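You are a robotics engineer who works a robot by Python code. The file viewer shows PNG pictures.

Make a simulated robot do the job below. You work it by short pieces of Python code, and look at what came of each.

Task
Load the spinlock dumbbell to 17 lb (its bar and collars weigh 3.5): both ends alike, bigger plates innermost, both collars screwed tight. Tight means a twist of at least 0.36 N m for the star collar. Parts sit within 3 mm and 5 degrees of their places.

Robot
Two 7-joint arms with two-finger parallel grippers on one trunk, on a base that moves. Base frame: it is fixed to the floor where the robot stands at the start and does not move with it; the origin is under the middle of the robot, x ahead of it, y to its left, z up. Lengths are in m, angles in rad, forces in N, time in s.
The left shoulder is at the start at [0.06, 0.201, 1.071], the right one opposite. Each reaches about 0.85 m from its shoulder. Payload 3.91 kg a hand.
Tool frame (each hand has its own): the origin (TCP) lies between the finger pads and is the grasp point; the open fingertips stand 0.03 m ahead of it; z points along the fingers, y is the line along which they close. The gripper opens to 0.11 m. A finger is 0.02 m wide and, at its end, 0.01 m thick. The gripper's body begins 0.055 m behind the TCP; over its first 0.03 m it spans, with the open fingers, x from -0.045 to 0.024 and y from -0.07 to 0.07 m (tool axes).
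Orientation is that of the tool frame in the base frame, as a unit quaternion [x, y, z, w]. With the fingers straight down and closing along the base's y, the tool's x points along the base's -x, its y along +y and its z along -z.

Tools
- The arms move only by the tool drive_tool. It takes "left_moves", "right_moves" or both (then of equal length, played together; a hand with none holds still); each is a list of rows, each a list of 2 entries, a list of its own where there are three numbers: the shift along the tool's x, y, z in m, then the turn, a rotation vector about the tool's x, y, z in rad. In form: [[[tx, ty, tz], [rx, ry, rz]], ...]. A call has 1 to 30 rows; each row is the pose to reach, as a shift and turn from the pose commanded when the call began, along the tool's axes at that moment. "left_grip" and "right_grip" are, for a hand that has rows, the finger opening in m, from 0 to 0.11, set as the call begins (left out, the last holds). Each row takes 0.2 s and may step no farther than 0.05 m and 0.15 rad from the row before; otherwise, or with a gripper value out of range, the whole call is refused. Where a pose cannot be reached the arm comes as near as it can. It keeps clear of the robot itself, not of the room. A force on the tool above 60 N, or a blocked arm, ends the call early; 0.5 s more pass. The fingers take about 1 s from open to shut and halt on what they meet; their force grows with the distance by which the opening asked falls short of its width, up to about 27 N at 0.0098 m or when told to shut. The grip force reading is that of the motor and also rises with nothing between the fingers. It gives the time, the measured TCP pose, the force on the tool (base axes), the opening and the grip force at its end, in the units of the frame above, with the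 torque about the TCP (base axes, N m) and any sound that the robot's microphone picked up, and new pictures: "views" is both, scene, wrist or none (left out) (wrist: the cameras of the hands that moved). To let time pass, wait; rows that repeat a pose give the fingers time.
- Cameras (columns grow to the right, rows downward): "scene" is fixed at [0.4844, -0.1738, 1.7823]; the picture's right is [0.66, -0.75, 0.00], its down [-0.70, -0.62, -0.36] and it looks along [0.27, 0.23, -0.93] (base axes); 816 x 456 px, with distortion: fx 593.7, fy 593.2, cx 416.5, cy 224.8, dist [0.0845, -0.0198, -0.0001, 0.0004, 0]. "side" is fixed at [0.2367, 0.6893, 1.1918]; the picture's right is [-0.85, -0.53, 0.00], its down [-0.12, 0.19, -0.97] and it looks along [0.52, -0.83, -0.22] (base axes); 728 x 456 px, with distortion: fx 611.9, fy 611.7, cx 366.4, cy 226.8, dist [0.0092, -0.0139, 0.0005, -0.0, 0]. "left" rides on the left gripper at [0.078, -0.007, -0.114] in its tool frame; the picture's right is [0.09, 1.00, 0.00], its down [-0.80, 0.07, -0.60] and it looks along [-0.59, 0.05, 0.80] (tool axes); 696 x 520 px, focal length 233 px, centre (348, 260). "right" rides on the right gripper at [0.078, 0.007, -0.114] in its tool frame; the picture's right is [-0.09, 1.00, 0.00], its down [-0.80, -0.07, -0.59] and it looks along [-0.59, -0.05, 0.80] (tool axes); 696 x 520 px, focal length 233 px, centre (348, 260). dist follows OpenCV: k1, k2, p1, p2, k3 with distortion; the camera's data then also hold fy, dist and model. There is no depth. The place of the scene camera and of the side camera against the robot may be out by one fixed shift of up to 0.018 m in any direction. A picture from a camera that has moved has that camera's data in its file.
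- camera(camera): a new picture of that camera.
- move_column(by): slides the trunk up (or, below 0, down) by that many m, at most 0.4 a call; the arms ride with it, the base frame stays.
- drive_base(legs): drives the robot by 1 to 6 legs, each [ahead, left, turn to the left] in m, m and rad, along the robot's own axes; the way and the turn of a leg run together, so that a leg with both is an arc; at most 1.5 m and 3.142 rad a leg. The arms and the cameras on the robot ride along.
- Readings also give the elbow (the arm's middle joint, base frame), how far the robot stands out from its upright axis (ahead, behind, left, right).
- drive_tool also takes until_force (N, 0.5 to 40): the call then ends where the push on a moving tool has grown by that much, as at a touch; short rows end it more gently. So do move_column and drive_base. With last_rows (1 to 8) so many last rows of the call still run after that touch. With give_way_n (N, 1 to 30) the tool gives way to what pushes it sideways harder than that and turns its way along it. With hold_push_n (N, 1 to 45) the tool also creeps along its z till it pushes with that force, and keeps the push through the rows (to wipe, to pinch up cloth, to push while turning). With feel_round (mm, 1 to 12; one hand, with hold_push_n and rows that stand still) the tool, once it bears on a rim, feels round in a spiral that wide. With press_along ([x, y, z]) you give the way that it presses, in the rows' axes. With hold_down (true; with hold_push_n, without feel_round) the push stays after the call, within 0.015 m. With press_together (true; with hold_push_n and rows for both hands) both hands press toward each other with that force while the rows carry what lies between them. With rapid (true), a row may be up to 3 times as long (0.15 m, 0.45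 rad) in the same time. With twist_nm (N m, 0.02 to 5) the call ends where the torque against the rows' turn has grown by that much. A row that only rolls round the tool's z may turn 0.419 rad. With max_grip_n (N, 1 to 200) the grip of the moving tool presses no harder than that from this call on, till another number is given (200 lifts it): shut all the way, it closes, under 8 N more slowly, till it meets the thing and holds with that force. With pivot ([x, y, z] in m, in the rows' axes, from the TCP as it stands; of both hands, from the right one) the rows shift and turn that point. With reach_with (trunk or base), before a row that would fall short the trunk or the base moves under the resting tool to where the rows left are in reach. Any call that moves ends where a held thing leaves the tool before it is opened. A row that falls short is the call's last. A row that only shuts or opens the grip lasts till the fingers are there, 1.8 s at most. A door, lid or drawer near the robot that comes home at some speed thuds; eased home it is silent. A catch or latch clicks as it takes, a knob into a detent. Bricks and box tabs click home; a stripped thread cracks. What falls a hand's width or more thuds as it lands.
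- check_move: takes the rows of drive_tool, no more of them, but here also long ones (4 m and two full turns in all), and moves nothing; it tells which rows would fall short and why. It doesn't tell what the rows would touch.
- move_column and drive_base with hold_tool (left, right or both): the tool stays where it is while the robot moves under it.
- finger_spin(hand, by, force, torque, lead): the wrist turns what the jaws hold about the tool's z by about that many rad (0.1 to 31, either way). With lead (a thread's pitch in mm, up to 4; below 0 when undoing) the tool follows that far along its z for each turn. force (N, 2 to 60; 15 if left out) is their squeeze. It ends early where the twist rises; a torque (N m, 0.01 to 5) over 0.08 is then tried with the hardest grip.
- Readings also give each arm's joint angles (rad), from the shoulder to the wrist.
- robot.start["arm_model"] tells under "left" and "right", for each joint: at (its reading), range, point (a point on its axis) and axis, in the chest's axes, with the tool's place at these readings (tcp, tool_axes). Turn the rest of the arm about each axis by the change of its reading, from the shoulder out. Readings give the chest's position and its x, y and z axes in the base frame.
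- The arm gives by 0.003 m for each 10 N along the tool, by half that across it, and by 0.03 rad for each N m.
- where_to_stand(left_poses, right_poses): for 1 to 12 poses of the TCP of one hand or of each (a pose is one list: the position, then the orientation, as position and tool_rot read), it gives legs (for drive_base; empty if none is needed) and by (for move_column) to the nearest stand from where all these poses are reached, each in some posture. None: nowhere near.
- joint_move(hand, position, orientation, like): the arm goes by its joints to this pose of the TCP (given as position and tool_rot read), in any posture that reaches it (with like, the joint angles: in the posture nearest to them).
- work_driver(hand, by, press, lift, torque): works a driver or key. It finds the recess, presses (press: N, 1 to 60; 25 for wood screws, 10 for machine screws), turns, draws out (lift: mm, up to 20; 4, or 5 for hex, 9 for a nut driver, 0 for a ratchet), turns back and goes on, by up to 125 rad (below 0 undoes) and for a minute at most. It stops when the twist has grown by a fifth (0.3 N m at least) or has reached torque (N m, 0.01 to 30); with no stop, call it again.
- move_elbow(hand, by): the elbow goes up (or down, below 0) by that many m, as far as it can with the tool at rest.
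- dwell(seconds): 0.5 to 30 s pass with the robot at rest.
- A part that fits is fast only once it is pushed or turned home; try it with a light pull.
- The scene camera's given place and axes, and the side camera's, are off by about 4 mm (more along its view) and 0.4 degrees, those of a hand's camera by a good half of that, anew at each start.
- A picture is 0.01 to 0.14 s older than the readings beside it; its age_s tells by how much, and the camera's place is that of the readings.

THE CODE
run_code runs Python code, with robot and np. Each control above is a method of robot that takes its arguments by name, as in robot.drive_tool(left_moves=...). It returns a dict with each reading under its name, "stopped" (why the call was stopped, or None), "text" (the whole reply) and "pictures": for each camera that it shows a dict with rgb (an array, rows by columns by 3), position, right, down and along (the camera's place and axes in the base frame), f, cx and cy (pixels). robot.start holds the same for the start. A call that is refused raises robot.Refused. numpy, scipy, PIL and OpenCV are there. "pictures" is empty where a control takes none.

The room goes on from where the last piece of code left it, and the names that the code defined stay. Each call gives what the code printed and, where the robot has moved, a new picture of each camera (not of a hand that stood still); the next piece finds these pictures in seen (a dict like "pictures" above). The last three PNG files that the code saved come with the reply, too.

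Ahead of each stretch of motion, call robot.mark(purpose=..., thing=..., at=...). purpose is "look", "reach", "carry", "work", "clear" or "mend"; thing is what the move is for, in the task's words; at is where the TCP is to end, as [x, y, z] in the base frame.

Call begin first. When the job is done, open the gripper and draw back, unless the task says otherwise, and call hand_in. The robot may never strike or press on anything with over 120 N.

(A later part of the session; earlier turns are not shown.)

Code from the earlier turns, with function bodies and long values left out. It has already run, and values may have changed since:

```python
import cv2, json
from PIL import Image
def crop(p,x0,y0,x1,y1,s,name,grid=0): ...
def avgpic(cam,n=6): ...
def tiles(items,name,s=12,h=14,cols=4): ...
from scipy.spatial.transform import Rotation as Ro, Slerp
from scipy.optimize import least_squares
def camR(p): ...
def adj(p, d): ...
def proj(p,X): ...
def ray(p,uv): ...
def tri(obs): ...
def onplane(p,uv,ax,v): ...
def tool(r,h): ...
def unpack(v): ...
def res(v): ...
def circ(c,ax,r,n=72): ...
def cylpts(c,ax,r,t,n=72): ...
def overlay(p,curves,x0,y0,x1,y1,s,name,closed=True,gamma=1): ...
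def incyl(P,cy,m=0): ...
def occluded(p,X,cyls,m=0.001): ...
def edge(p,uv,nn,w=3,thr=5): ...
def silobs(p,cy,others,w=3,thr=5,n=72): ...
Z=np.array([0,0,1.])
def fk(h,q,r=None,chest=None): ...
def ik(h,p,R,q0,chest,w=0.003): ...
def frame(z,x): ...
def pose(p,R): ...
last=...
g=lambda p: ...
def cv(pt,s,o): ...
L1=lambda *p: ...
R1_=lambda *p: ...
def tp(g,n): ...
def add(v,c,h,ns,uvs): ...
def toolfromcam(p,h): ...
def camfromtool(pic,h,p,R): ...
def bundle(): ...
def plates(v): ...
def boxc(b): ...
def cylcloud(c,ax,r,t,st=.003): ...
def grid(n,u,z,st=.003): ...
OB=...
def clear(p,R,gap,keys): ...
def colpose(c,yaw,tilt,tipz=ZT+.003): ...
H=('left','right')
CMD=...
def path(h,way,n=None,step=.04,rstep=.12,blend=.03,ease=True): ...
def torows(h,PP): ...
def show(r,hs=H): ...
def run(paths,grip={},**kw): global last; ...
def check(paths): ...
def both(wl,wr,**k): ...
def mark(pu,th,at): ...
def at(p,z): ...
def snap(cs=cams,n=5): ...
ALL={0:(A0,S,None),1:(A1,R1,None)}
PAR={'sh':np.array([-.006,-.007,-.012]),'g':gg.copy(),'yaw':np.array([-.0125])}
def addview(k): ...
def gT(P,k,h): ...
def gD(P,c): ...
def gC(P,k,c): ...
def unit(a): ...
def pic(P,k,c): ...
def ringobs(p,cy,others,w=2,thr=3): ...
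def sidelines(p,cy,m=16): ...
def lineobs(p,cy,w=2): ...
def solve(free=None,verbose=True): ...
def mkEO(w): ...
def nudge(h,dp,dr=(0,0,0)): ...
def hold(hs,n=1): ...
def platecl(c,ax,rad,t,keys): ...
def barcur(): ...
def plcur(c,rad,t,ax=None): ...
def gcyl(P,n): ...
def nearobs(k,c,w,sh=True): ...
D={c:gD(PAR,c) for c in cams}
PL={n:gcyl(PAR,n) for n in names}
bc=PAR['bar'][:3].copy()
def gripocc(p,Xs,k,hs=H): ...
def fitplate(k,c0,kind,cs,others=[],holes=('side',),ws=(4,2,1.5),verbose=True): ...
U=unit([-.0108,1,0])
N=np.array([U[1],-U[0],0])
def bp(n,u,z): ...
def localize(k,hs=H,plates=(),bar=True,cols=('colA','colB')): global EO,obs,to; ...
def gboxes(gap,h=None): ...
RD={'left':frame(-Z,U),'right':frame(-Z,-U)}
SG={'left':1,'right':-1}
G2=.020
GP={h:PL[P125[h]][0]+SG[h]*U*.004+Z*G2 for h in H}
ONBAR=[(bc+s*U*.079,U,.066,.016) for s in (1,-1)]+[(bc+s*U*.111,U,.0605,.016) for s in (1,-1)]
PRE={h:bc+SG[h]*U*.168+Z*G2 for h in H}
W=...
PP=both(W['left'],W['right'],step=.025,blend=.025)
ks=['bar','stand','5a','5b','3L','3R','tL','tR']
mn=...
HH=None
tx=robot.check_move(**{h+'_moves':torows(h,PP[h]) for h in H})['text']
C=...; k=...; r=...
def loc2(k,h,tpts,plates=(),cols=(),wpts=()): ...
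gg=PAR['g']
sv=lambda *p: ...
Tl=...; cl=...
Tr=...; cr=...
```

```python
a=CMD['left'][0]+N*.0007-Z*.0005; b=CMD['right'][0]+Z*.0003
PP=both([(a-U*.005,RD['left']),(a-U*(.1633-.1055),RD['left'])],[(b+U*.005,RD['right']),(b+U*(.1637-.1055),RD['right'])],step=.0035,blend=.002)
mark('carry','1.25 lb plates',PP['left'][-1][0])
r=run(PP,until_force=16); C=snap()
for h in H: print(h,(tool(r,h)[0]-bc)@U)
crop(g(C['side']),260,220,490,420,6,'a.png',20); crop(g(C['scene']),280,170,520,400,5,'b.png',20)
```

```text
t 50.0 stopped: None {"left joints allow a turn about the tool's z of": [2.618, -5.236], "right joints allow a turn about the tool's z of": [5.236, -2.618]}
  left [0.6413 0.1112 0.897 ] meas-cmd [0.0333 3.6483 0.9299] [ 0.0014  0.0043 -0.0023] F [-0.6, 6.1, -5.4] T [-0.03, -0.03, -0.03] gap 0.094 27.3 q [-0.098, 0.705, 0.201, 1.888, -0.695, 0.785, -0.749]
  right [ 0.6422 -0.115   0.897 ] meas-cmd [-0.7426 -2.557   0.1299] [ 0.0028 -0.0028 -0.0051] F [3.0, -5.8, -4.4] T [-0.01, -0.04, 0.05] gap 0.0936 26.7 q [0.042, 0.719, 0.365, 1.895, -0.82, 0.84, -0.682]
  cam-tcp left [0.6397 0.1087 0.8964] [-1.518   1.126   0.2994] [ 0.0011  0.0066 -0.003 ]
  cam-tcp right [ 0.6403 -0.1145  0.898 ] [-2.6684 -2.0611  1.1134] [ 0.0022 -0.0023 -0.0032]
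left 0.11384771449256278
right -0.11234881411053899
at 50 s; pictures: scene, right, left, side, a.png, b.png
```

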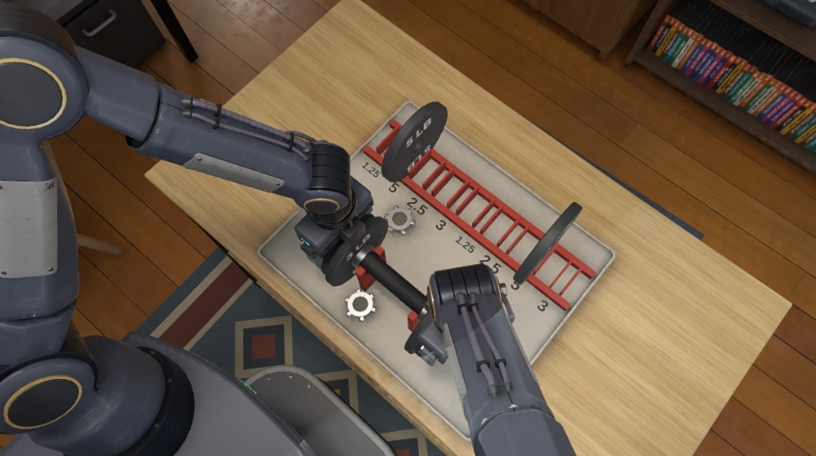

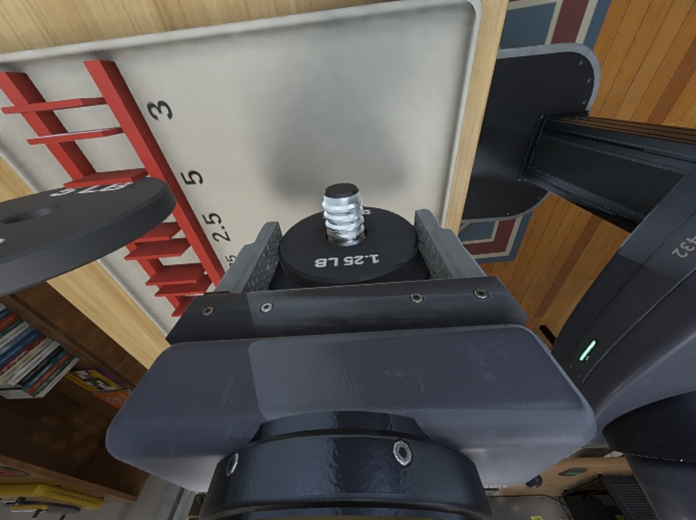

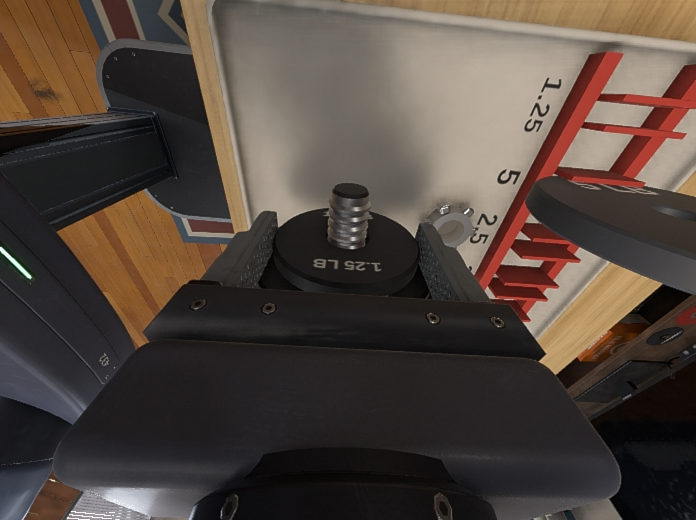

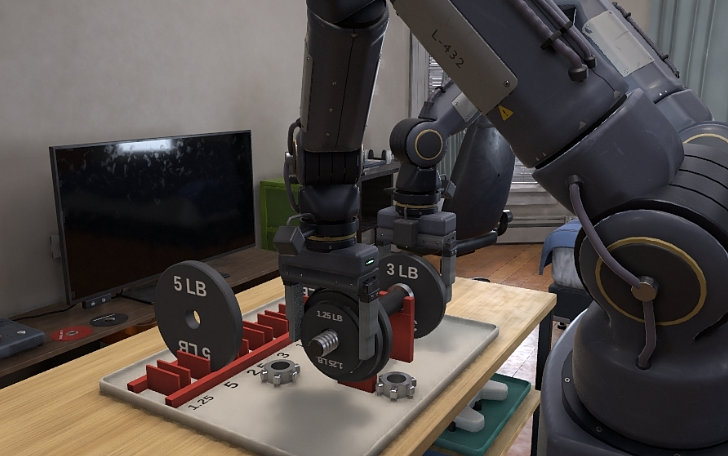

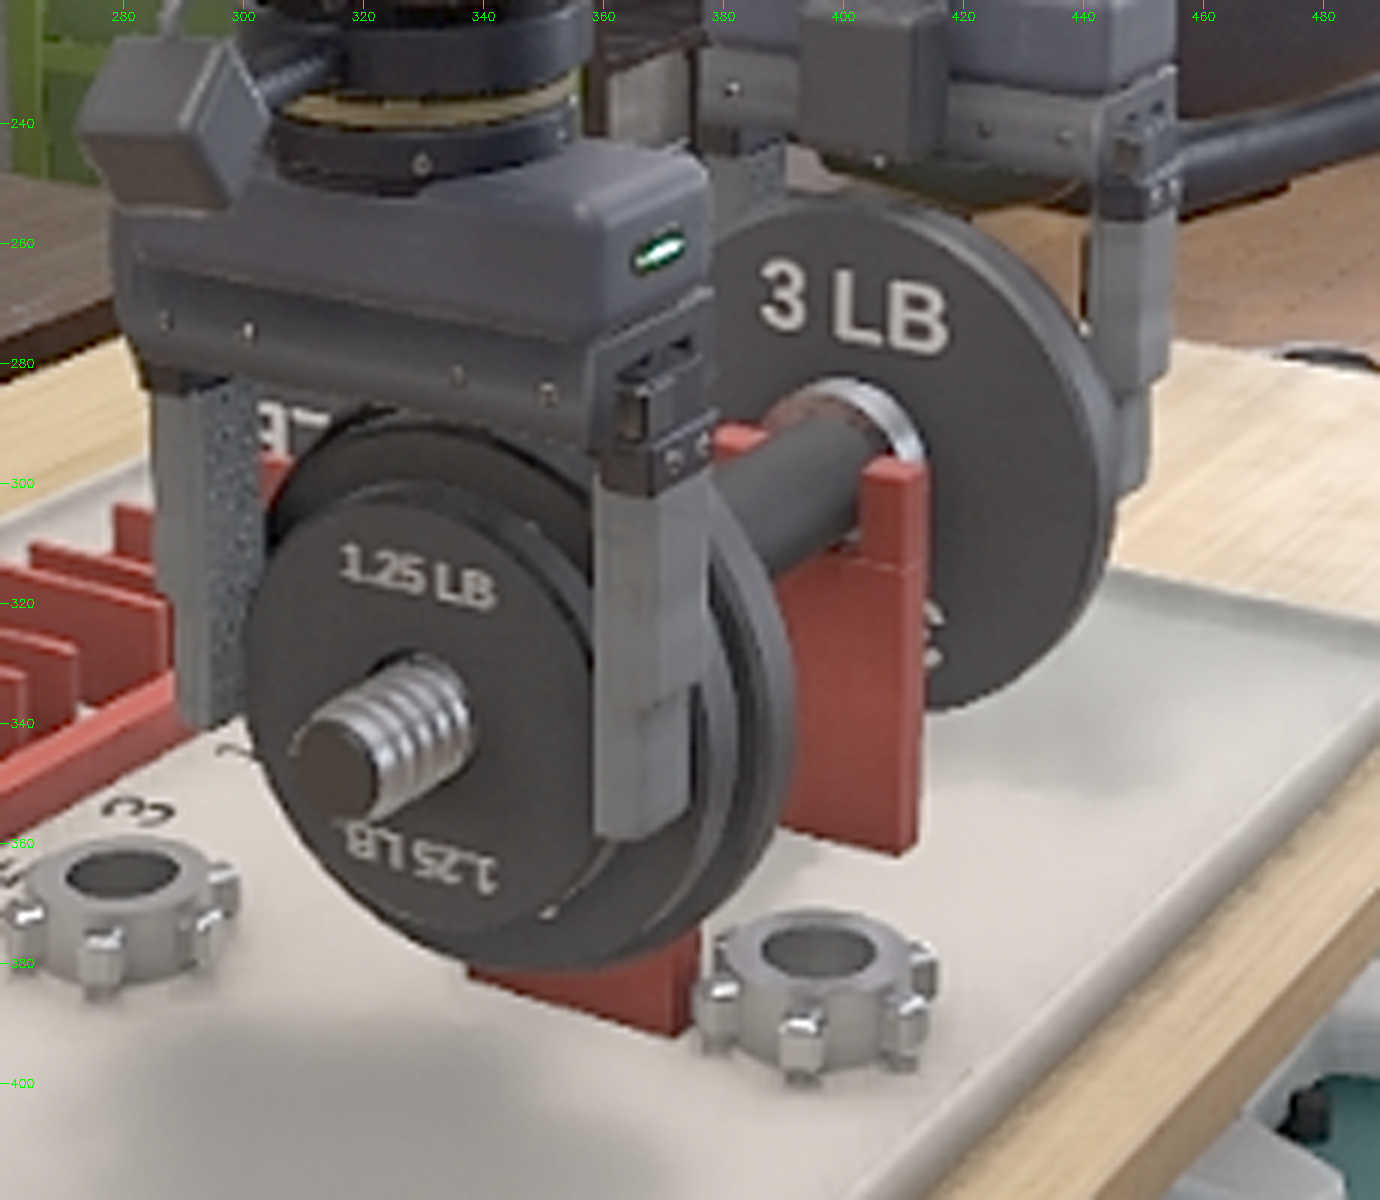

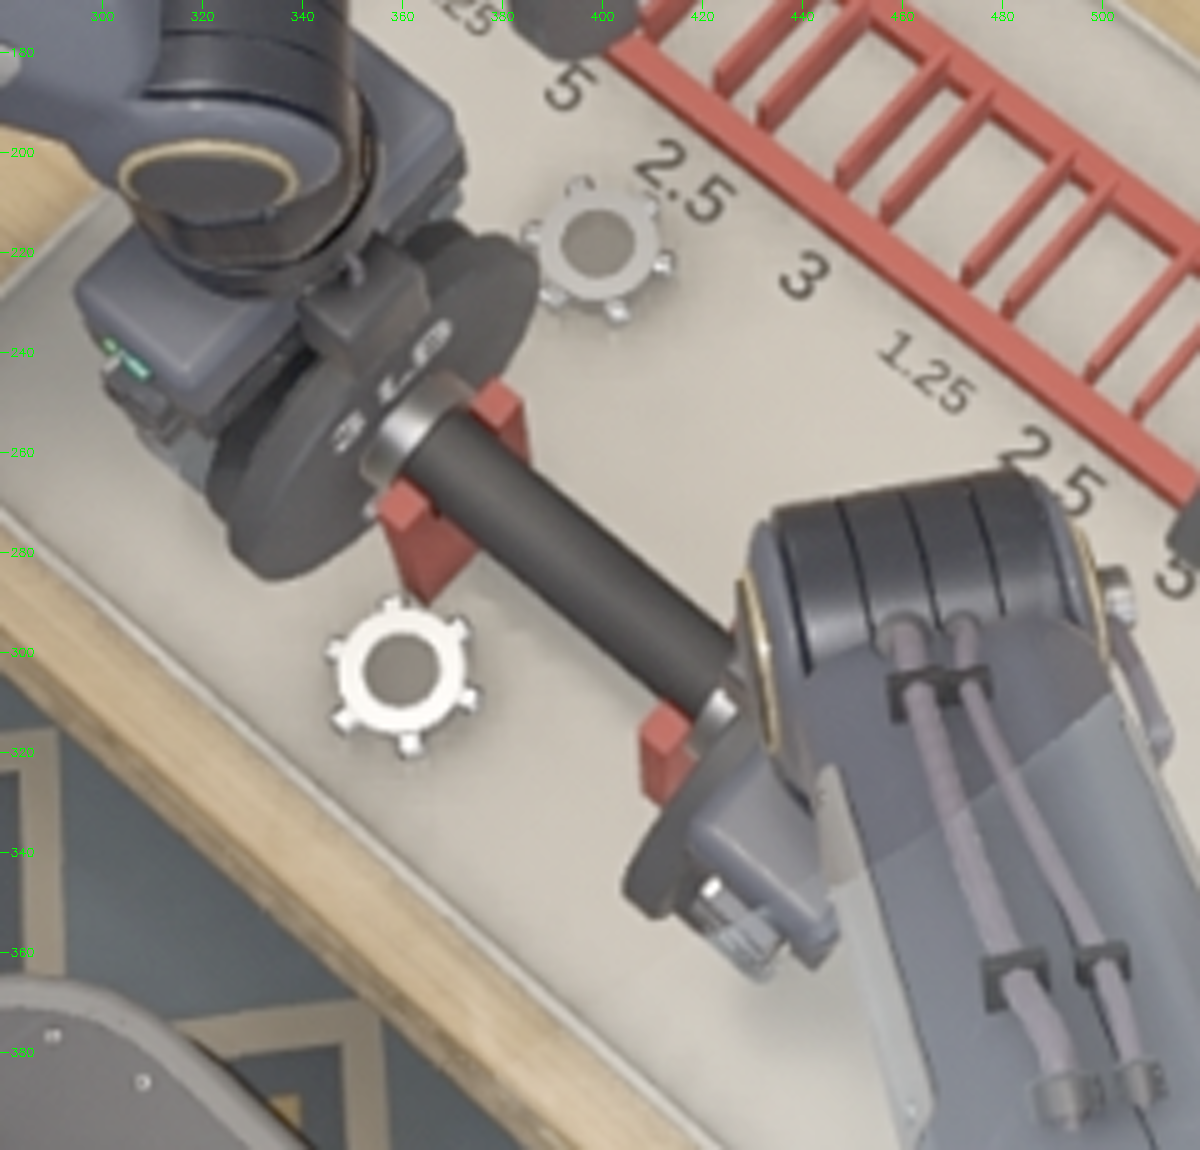

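```python
def topview(p,c,z,half=.04,n=480):
    xs=np.linspace(half,-half,n); Xg,Yg=np.meshgrid(xs,xs,indexing='ij'); Q=np.c_[Xg.ravel()+c[0],Yg.ravel()+c[1],np.full(n*n,z)]; uv=proj(p,Q).astype(np.float32).reshape(n,n,2)
    im=cv2.remap(p['rgb'],uv[...,0],uv[...,1],cv2.INTER_CUBIC)
    for rr in (.0129,.0215,.028): cv2.circle(im,(n//2,n//2),int(round(rr/half*n/2)),(0,255,0),1)
    return im
print({k:(np.round(ALL[k][1]['left_position'],3)) for k in ALL})
ONB=ONBAR; ONBAR=[]
localize(6,H,cols=('colA',)); localize(8,('left',),('5a','1.25b'),False,('colB',)); ONBAR=ONB
def spokes(im,a0):
    for a in np.radians(a0+60*np.arange(6)): cv2.line(im,(240,240),(int(240-230*np.sin(a)),int(240-230*np.cos(a))),(255,0,0),1)
    return im
Image.fromarray(np.vstack([np.hstack([spokes(topview(pic(PAR,k_,c),PAR['colA'],.802),50) for k_,c in ((6,'left'),(6,'right'),(5,'left'))]),np.hstack([spokes(topview(pic(PAR,k_,c),PAR['colB'],.802),57.5) for k_,c in ((8,'left'),(2,'left'),(5,'left'))])])).save('a.png')
cur=[circ(at(PAR[n],z),Z,rr) for n in ('colA','colB') for z,rr in ((.8048,.0212),(.787,.0212))]
overlay(pic(PAR,0,'side'),cur,370,360,425,405,20,'b.png'); 
print(tri([(gC(PAR,5,'left'),cv((968,209),4,(0,90))),(gC(PAR,0,'side'),(372.0,392.7))]),tri([(gC(PAR,5,'left'),cv((530,170),4,(0,90))),(gC(PAR,5,'right'),cv((655,211),4,(296,90)))]))
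print('rim',[tri([(gC(PAR,0,'scene'),(259,252.5)),(gC(PAR,5,'left'),(434,68))])])
```

```text
{0: array([0.387, 0.222, 1.166]), 1: array([0.597, 0.222, 1.166]), 2: array([0.845, 0.026, 0.984]), 3: array([0.847, 0.028, 0.913]), 4: array([0.848, 0.028, 0.958]), 5: array([0.641, 0.166, 0.932]), 6: array([0.642, 0.076, 0.934]), 7: array([0.843, 0.084, 0.908]), 8: array([0.843, 0.082, 0.909]), 9: array([0.64 , 0.164, 0.931]), 10: array([0.639, 0.11 , 0.934]), 11: array([0.638, 0.109, 0.985]), 12: array([0.843, 0.199, 0.924]), 13: array([0.844, 0.198, 0.858]), 14: array([0.639, 0.167, 0.897]), 15: array([0.641, 0.111, 0.897])}
[('handle', 'left', 27), ('colA', 'left', 72), ('handle', 'right', 29), ('colA', 'right', 72)]
 loc left [-0.9284  1.0243 -0.0215] [ 0.0014  0.0027 -0.0014]
 loc right [-2.5333 -1.331  -0.7614] [ 0.004   0.0019 -0.0025]
[('colB', 'left', 72), ('5a', 'left', 16), ('1.25b', 'left', 37)]
 loc left [-2.2812  0.1121  0.7032] [-0.0034 -0.0001  0.0051]
[0.614  0.0552 0.787 ] [ 0.6151 -0.0505  0.7871]
rim [array([0.542 , 0.226 , 0.7939])]
at 50 s; pictures: a.png, b.png
```

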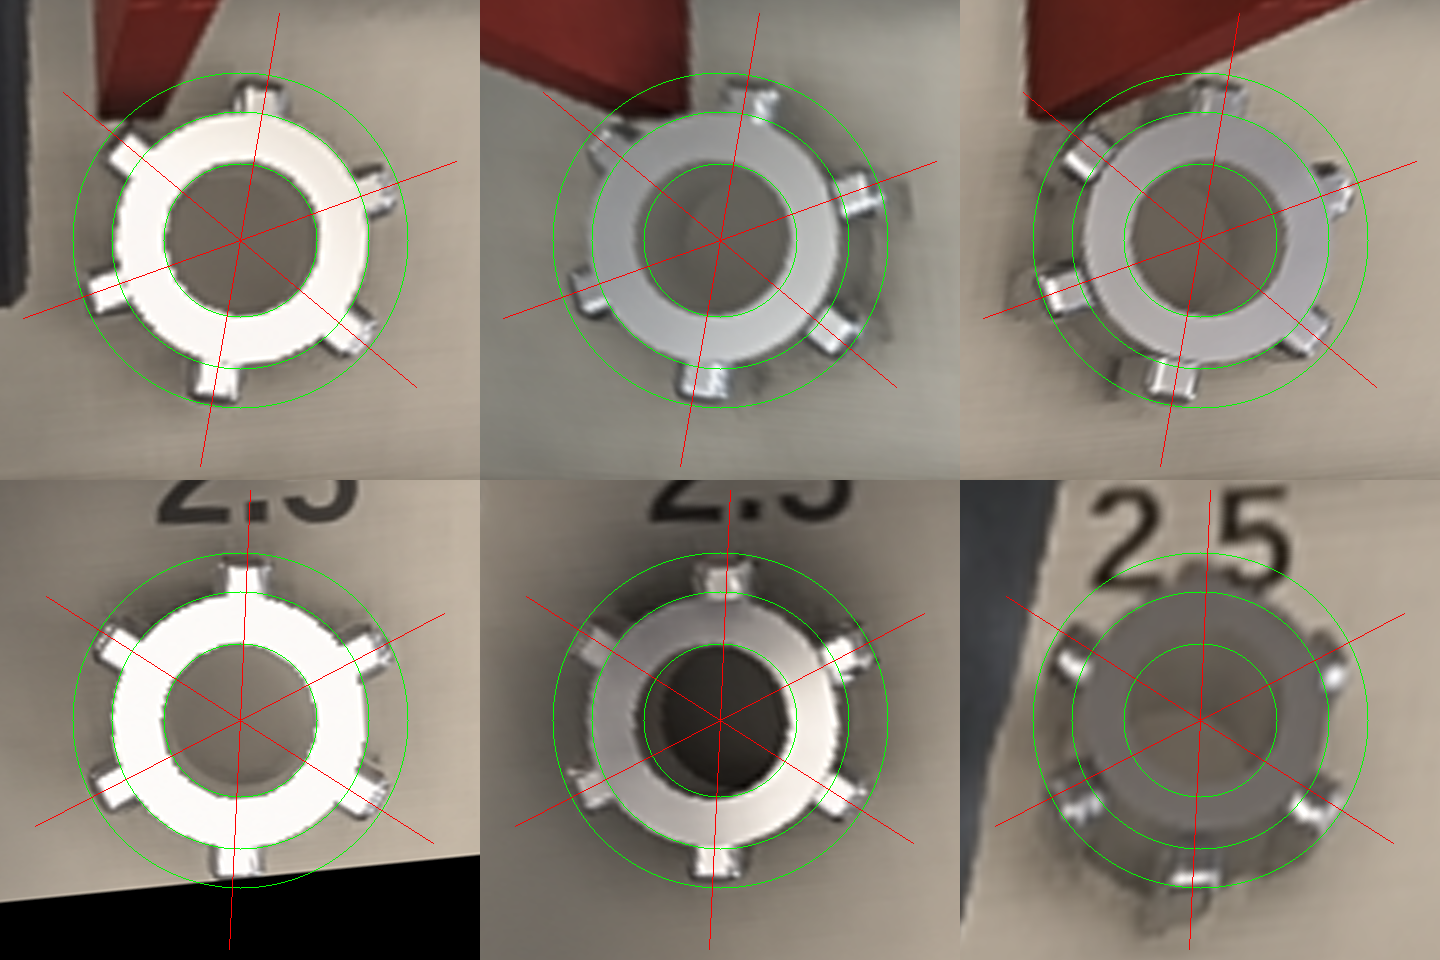

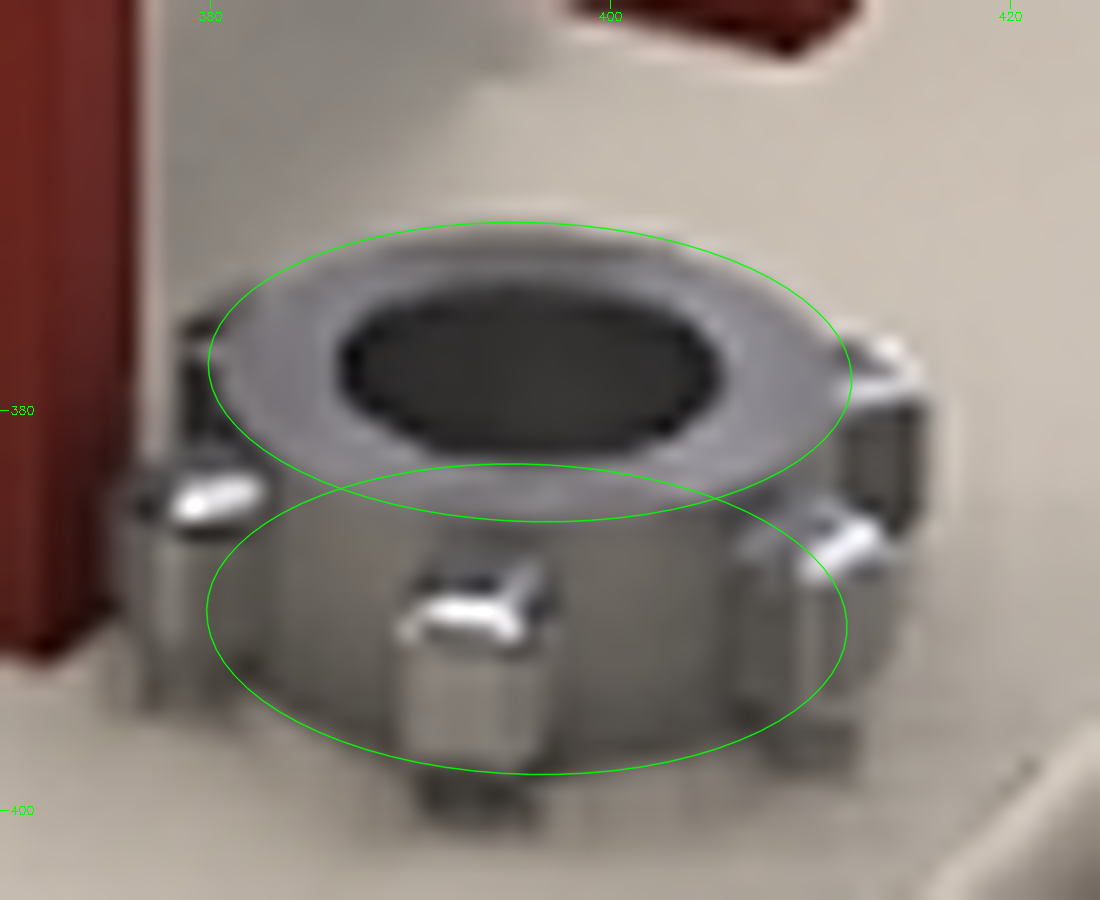

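```python
ZT=.7872
for s,e in ((1,'L'),(-1,'R')):
    OB['3'+e]=cylcloud(bc+s*U*.079-Z*.001,U,.0655,.0146); OB['2.5'+e]=cylcloud(bc+s*U*.0938-Z*.001,U,.06,.015); OB['1.25'+e]=cylcloud(bc+s*U*.107-Z*.001,U,.047,.012)
OB['bar']=np.vstack([cylcloud(bc,U,.015,.12),cylcloud(bc,U,.0127,.292)]+[cylcloud(bc+s*U*.066,U,.021,.012) for s in (1,-1)])
OB['stand']=np.vstack([grid((-.0275,.0275),(.047,.058),(ZT,.8845)),grid((-.0275,.0275),(-.058,-.047),(ZT,.8845))])
OB['div']=np.vstack([grid((.175,.237),(u+d-.002,u+d+.002),(.80,.823),.004) for u in .1935-.055*np.arange(8) for d in (-.0105,.0105)])
def gboxes(gap,h=None):
    yc={'left':-.008,'right':.008,None:0}[h or HH]
    B=[((-.0235,-.055,-.102),(.0235,.055,-.055)),((-.045,-.018,-.105),(-.02,.018,-.057)),((-.038,-.038,-.25),(.038,.038,-.105)),((.068,yc-.015,-.143),(.105,yc+.015,-.106)),((.03,-.012,-.135),(.07,.012,-.12))]
    for s in (1,-1):
        for t,w,z0,z1 in ((.01,.01,.003,.03),(.0145,.01,-.045,.003),(.016,.012,-.068,-.043)):
            y=sorted([s*gap/2,s*(gap/2+t)]); B.append(((-w,y[0],z0),(w,y[1],z1)))
    return B
st1=['bar','stand','rail','div','5a','5b','3L','3R','2.5L','2.5R','1.25L','1.25R']
HH='left'
for yaw in (108,113,118,123,128,133): print('B',yaw,[clear(*colpose(PAR['colB'],np.radians(yaw),np.radians(t),ZT+.0025),.066,st1) for t in (-2,0,2)])
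HH='right'
for yaw in (100,110.5,120,130,140.5): print('A',yaw,[(t,clear(*colpose(PAR['colA'],np.radians(yaw),np.radians(t),ZT+.002),.064,st1)) for t in (-16,-20,-23,-26)])
for t in (-23,):
    p,R=colpose(PAR['colA'],np.radians(110.5),np.radians(t),ZT+.002); print(p,R.apply([0,0,1]),R.inv().apply(at(PAR['colA'],.796)-p))
    q,e=ik('right',p,R,np.array([-.3,.65,.09,1.85,-.5,.8,.7]),last['chest position']); print(q,e,fk('right',q,last)[2])
print(last['chest position'])
```

```text
B 108 [(0.001, '3L', 3), (-0.0, '3L', 3), (-0.0005, '3L', 3)]
B 113 [(0.0049, '3L', 4), (0.0054, '3L', 3), (0.0045, '3L', 3)]
B 118 [(0.0058, '2.5L', 0), (0.0082, '5a', 1), (0.0063, '5a', 1)]
B 123 [(0.0027, '2.5L', 0), (0.0056, '2.5L', 0), (0.0035, '5a', 1)]
B 128 [(-0.0006, '2.5L', 0), (0.0022, '2.5L', 0), (0.0011, '5a', 1)]
B 133 [(-0.0041, '2.5L', 0), (-0.0012, '2.5L', 0), (-0.0003, '5a', 1)]
A 100 [(-16, (-0.0063, '3L', 0)), (-20, (-0.0015, '3L', 0)), (-23, (0.0018, '3L', 0)), (-26, (0.0064, '3L', 0))]
A 110.5 [(-16, (-0.0008, '3L', 0)), (-20, (0.0042, '3L', 0)), (-23, (0.0088, '3L', 0)), (-26, (0.0134, '3L', 0))]
A 120 [(-16, (0.0045, '3L', 0)), (-20, (0.0106, '3L', 0)), (-23, (0.0152, '3L', 0)), (-26, (0.0185, '3L', 1))]
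A 130 [(-16, (0.0015, 'bar', 0)), (-20, (0.006, 'bar', 0)), (-23, (0.0093, 'bar', 0)), (-26, (0.0127, 'bar', 0))]
A 140.5 [(-16, (-0.0024, 'bar', 0)), (-20, (-0.0003, 'bar', 0)), (-23, (0.0018, 'bar', 0)), (-26, (0.0042, 'bar', 0))]
[0.5808 0.029  0.8207] [ 0.366   0.1368 -0.9205] [-0.     -0.      0.0269]
[-0.2303  1.0697  0.4329  2.1279 -1.952   0.761   1.9313] 0.0002986351480058444 [[ 0.2714 -0.1464  0.9201]
 [ 0.2712 -0.2016  1.0713]
 [ 0.3577 -0.1992  1.1241]
 [ 0.5596 -0.1937  1.2474]
 [ 0.5425 -0.1314  1.1713]
 [ 0.506   0.0011  1.0096]
 [ 0.5316  0.0106  0.9451]]
[0.2125, 0.0, 1.075]
at 50 s; pictures: none, as the robot has not moved
```

```python
mark('clear','1.25 lb plates',CMD['left'][0]+Z*.088+U*.008)
r=run(hold(H),{'left':.108,'right':.108})
r=run(both([(CMD['left'][0]+U*.006+Z*.006,RD['left']),(CMD['left'][0]+U*.008+Z*.088,RD['left'])],[(CMD['right'][0]-U*.006+Z*.006,RD['right']),(CMD['right'][0]-U*.008+Z*.088,RD['right'])],step=.024,blend=.004))
C=snap()
pB,RB=colpose(PAR['colB'],np.radians(118),0,ZT+.0025); pA,RA=colpose(PAR['colA'],np.radians(110.5),np.radians(-22),ZT+.002); zA=RA.apply([0,0,1])
def mid(R0,R1,f): return Slerp([0,1],Ro.concatenate([R0,R1]))(f)
PP=both([(at(pB,.985),RB),(at(pB,.90),RB)],[([.55,-.04,.985],mid(RD['right'],RA,.8)),(pA-zA*.13,RA),(pA-zA*.08,RA)],step=.03,rstep=.135)
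def simq(h,PP,r=None):
    r=r or last; q=np.array(r[h+'_joint angles']); Q=[]
    for p,R in PP: q,e=ik(h,p,R,q,r['chest position']); Q.append(np.r_[q,e])
    return np.array(Q)
for h in H: HH=h; print([clear(p,R,.11 if i<5 else .066,st1)[0] for i,(p,R) in enumerate(PP[h])]); print(np.round(simq(h,PP[h])[::4],2))
HH=None; check(PP)
crop(g(C['side']),280,240,460,400,7,'a.png',20)
```

```text
t 50.8 stopped: None {'left_mean force': [-0.05, 6.04, -1.43], 'right_mean force': [0.97, -3.95, -2.18], "left joints allow a turn about the tool's z of": [2.618, -5.236], "right joints allow a turn about the tool's z of": [5.236, -2.618]}
  left [0.6421 0.1095 0.8962] meas-cmd [0.8333 1.9483 0.1299] [ 0.0042  0.0043 -0.0023] F [1.4, 4.5, 0.0] T [0.02, 0.02, -0.04] gap 0.1078 0.1 q [-0.101, 0.709, 0.201, 1.883, -0.695, 0.787, -0.749]
  right [ 0.6414 -0.1134  0.8985] meas-cmd [-1.5426 -0.957   1.6299] [ 0.     -0.0028 -0.0023] F [0.5, -3.5, -0.6] T [-0.06, -0.02, 0.01] gap 0.1076 0.0 q [0.038, 0.723, 0.365, 1.892, -0.82, 0.843, -0.681]
t 52.5 stopped: None {"left joints allow a turn about the tool's z of": [2.443, -5.236], "right joints allow a turn about the tool's z of": [5.236, -2.443]}
  left [0.6394 0.116  0.9863] meas-cmd [-1.7803  0.4488  2.2299] [ 0.0014  0.0043 -0.0023] F [-0.7, -0.1, -0.5] T [0.0, 0.02, -0.01] gap 0.1079 0.0 q [-0.094, 0.52, 0.288, 1.831, -0.56, 1.019, -0.857]
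  right [ 0.6452 -0.1221  0.9837] meas-cmd [ 2.171  -1.6574 -1.1701] [ 0.0043 -0.0042 -0.0023] F [0.6, 0.2, 0.6] T [-0.01, -0.01, -0.02] gap 0.1076 0.0 q [0.075, 0.548, 0.49, 1.829, -0.668, 1.063, -0.806]
  cam-tcp left [0.6385 0.1136 0.9839] [-2.6635 -1.9212 -0.1382] [ 0.0015  0.0065 -0.0037]
  cam-tcp right [ 0.6425 -0.1211  0.9858] [-0.5188 -0.6275  0.8905] [ 0.0032 -0.001  -0.0017]
[0.0339, 0.0276, 0.0209, 0.017, 0.0144, 0.0133, 0.0137, 0.015, 0.0182, 0.0234, 0.0296, 0.0367, 0.0447, 0.0521, 0.0524, 0.0494, 0.0385, 0.0262, 0.0223, 0.0222]
[[-0.1   0.53  0.28  1.81 -0.56  1.02 -0.82  0.  ]
 [-0.19  0.58  0.17  1.71 -0.5   1.03 -0.38  0.  ]
 [-0.27  0.65  0.06  1.6  -0.42  1.05  0.08  0.  ]
 [-0.35  0.72 -0.06  1.48 -0.33  1.08  0.53  0.  ]
 [-0.39  0.82 -0.16  1.39 -0.26  1.05  0.9   0.  ]]
[0.036, 0.0335, 0.0298, 0.0265, 0.0237, 0.0169, 0.0175, 0.0185, 0.0205, 0.0235, 0.0269, 0.0305, 0.0325, 0.0351, 0.041, 0.0474, 0.0369, 0.0267, 0.0202, 0.0179]
[[ 0.07  0.55  0.49  1.83 -0.66  1.06 -0.78  0.  ]
 [-0.    0.46  0.46  1.98 -0.63  0.89 -0.4   0.  ]
 [-0.14  0.39  0.39  2.13 -0.66  0.72  0.07  0.  ]
 [-0.39  0.37  0.28  2.25 -0.84  0.59  0.72  0.  ]
 [-0.72  0.59  0.05  2.26 -1.23  0.45  1.51  0.  ]]
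every row is in reach
at 52 s; pictures: scene, right, left, side, a.png
```

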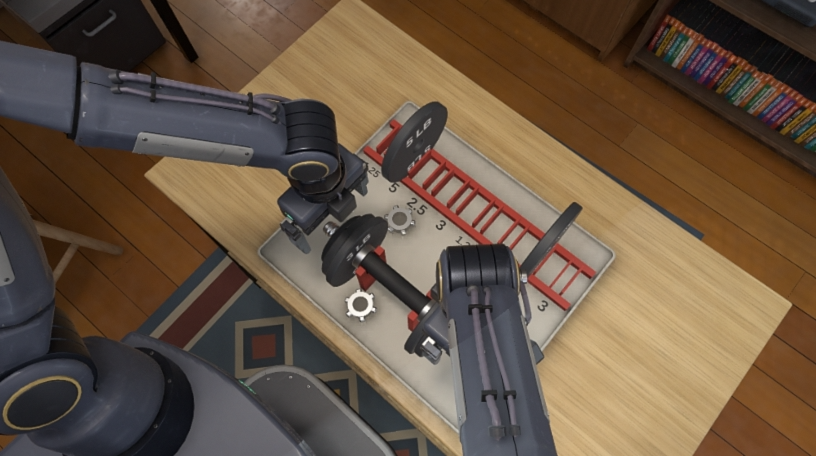

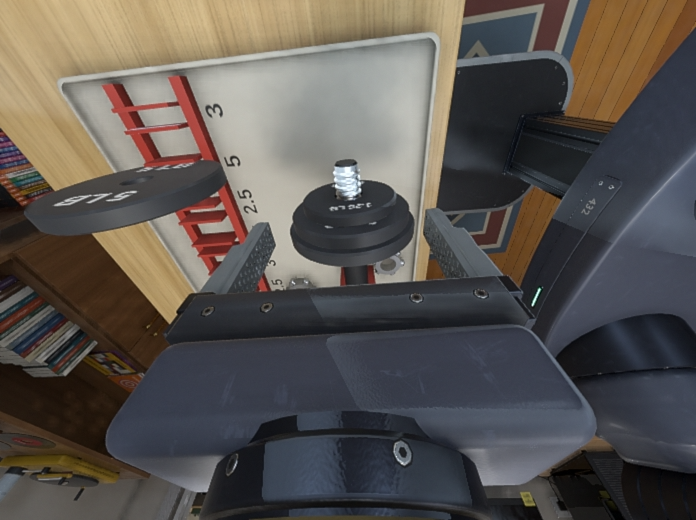

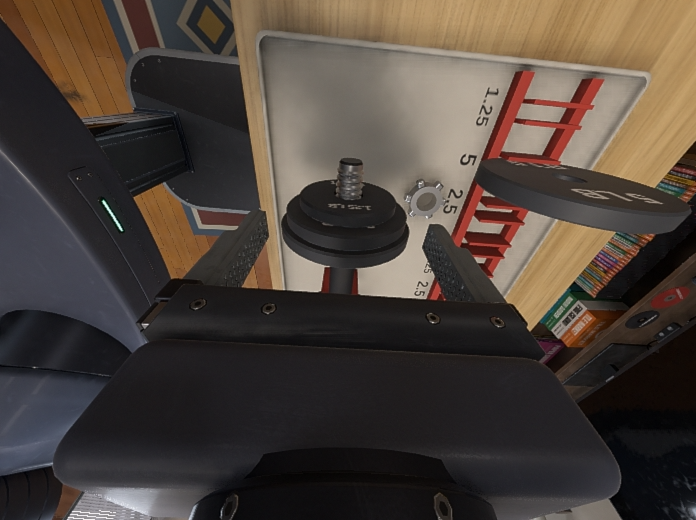

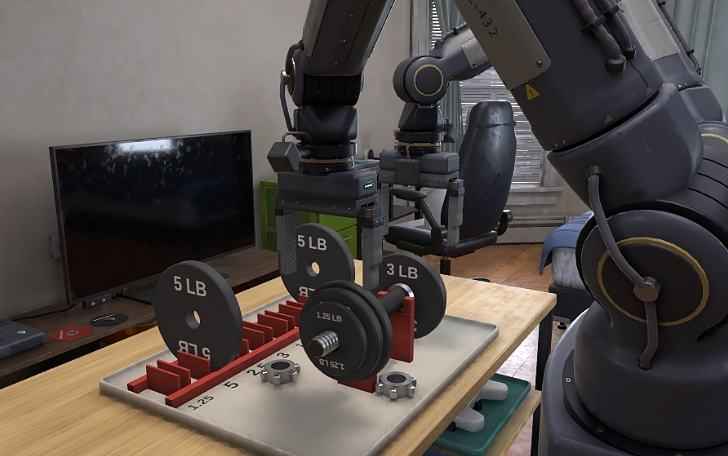

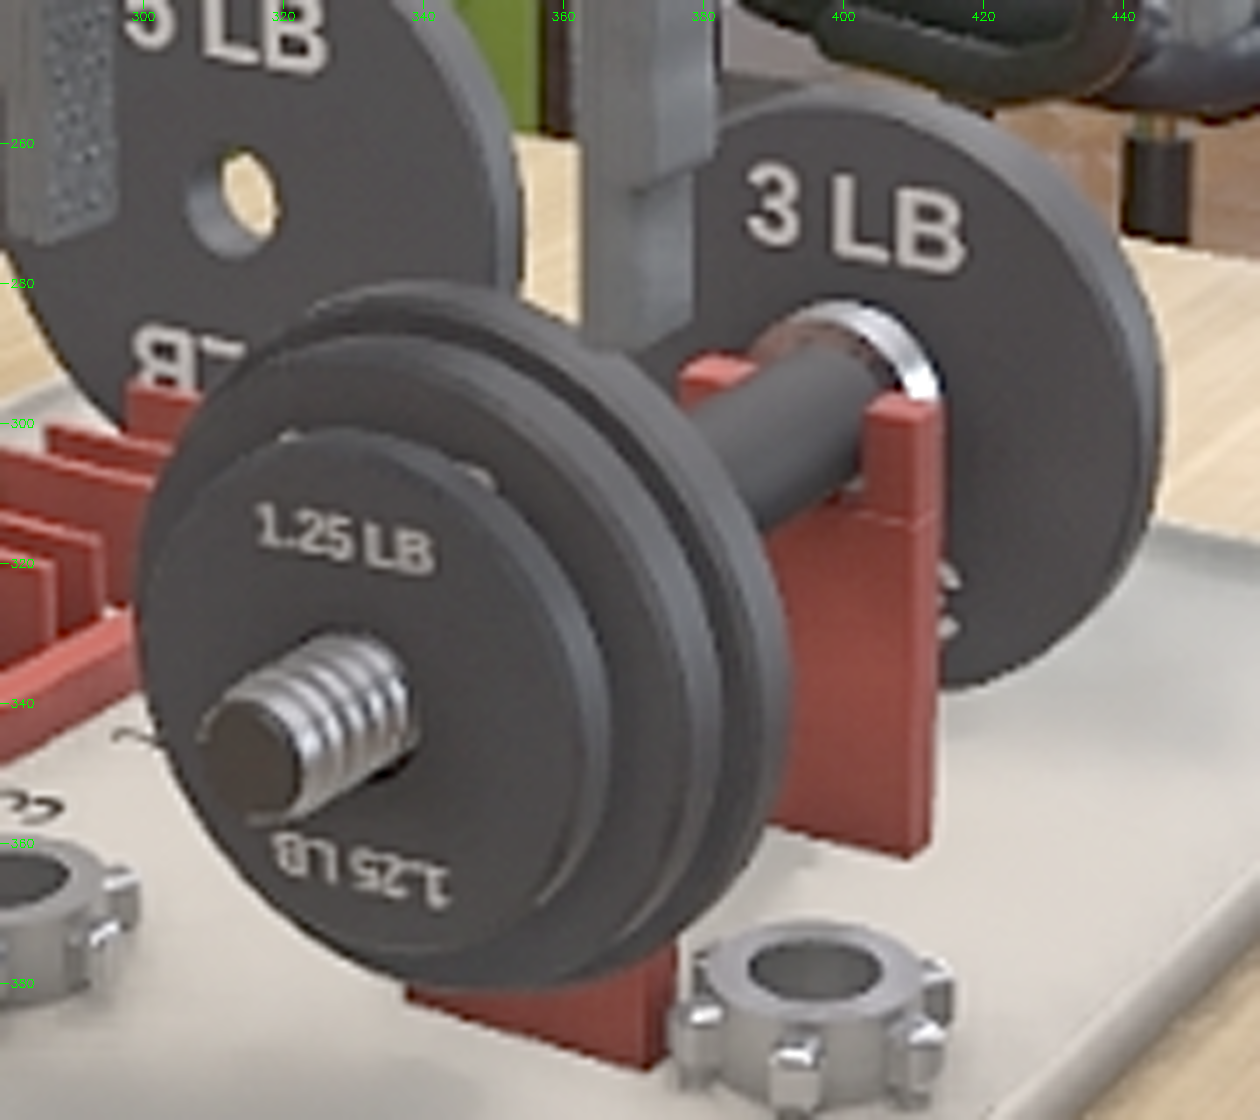

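```python
mark('reach','star collars',pB)
r=run(PP,{'left':.066,'right':.066}); C=snap(); k=max(ALL)
ONBAR=[(bc+s*U*u-Z*.001,U,rr,t) for s in (1,-1) for u,rr,t in ((.079,.065,.0139),(.0938,.0593,.0134),(.107,.0465,.011))]
Tl,cl=loc2(k,'left',[],[PL['5a']],['colB']); Tr,cr=loc2(k,'right',[],[],['colA'])
cur=[circ(PAR[n],Z,rr) for n in ('colA','colB') for rr in (.0129,.021)]+[cylpts(*c)[j:j+72] for c in ONBAR+[PL['5a']] for j in (0,72)]
overlay(cl,cur,150,40,600,300,3,'a.png',gamma=.7); overlay(cr,cur,150,60,600,300,3,'b.png',gamma=.7)
```

```text
t 57.5 stopped: None {"left joints allow a turn about the tool's z of": [4.363, -2.793], "right joints allow a turn about the tool's z of": [3.84, -4.712]}
  left [0.7427 0.0852 0.8997] meas-cmd [-2.3874  0.9551 -0.3   ] [ 0.0053  0.0034 -0.0016] F [0.2, -0.4, 0.4] T [0.0, -0.01, 0.02] gap 0.0658 0.0 q [-0.346, 0.913, -0.15, 1.45, -0.29, 0.894, 0.93]
  right [0.5538 0.0187 0.8959] meas-cmd [ 0.5902 -0.0159  0.9637] [-0.0003 -0.0029  0.0048] F [-0.2, -0.2, -0.8] T [-0.04, -0.03, -0.05] gap 0.0667 0.2 q [-0.764, 0.733, -0.051, 2.239, -1.504, 0.358, 1.777]
  cam-tcp left [0.742  0.0847 0.8989] [-3.1359  0.4921 -1.0714] [ 0.0035  0.0003 -0.0024]
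  cam-tcp right [0.5524 0.0178 0.8955] [-0.7844 -0.9081  0.6009] [-0.0007 -0.0022  0.0039]
left 0 [-2.706   0.7557 -0.6279] [ 0.0044  0.0019 -0.002 ] []
left 3 [-2.5224 -0.1014 -0.3938] [ 0.0041  0.0015 -0.002 ] [13, 66]
left 1.5 [-2.5292 -0.1006 -0.5621] [ 0.0041  0.0015 -0.002 ] [8, 69]
right 0 [ 0.0306 -0.3926  0.8071] [-0.0005 -0.0025  0.0043] []
right 3 [-0.4917 -1.2001  0.3599] [-0.0006 -0.0024  0.0043] [65]
right 1.5 [-0.4918 -1.191   0.339 ] [-0.0006 -0.0024  0.0043] [64]
at 58 s; pictures: scene, right, left, side, a.png, b.png
```

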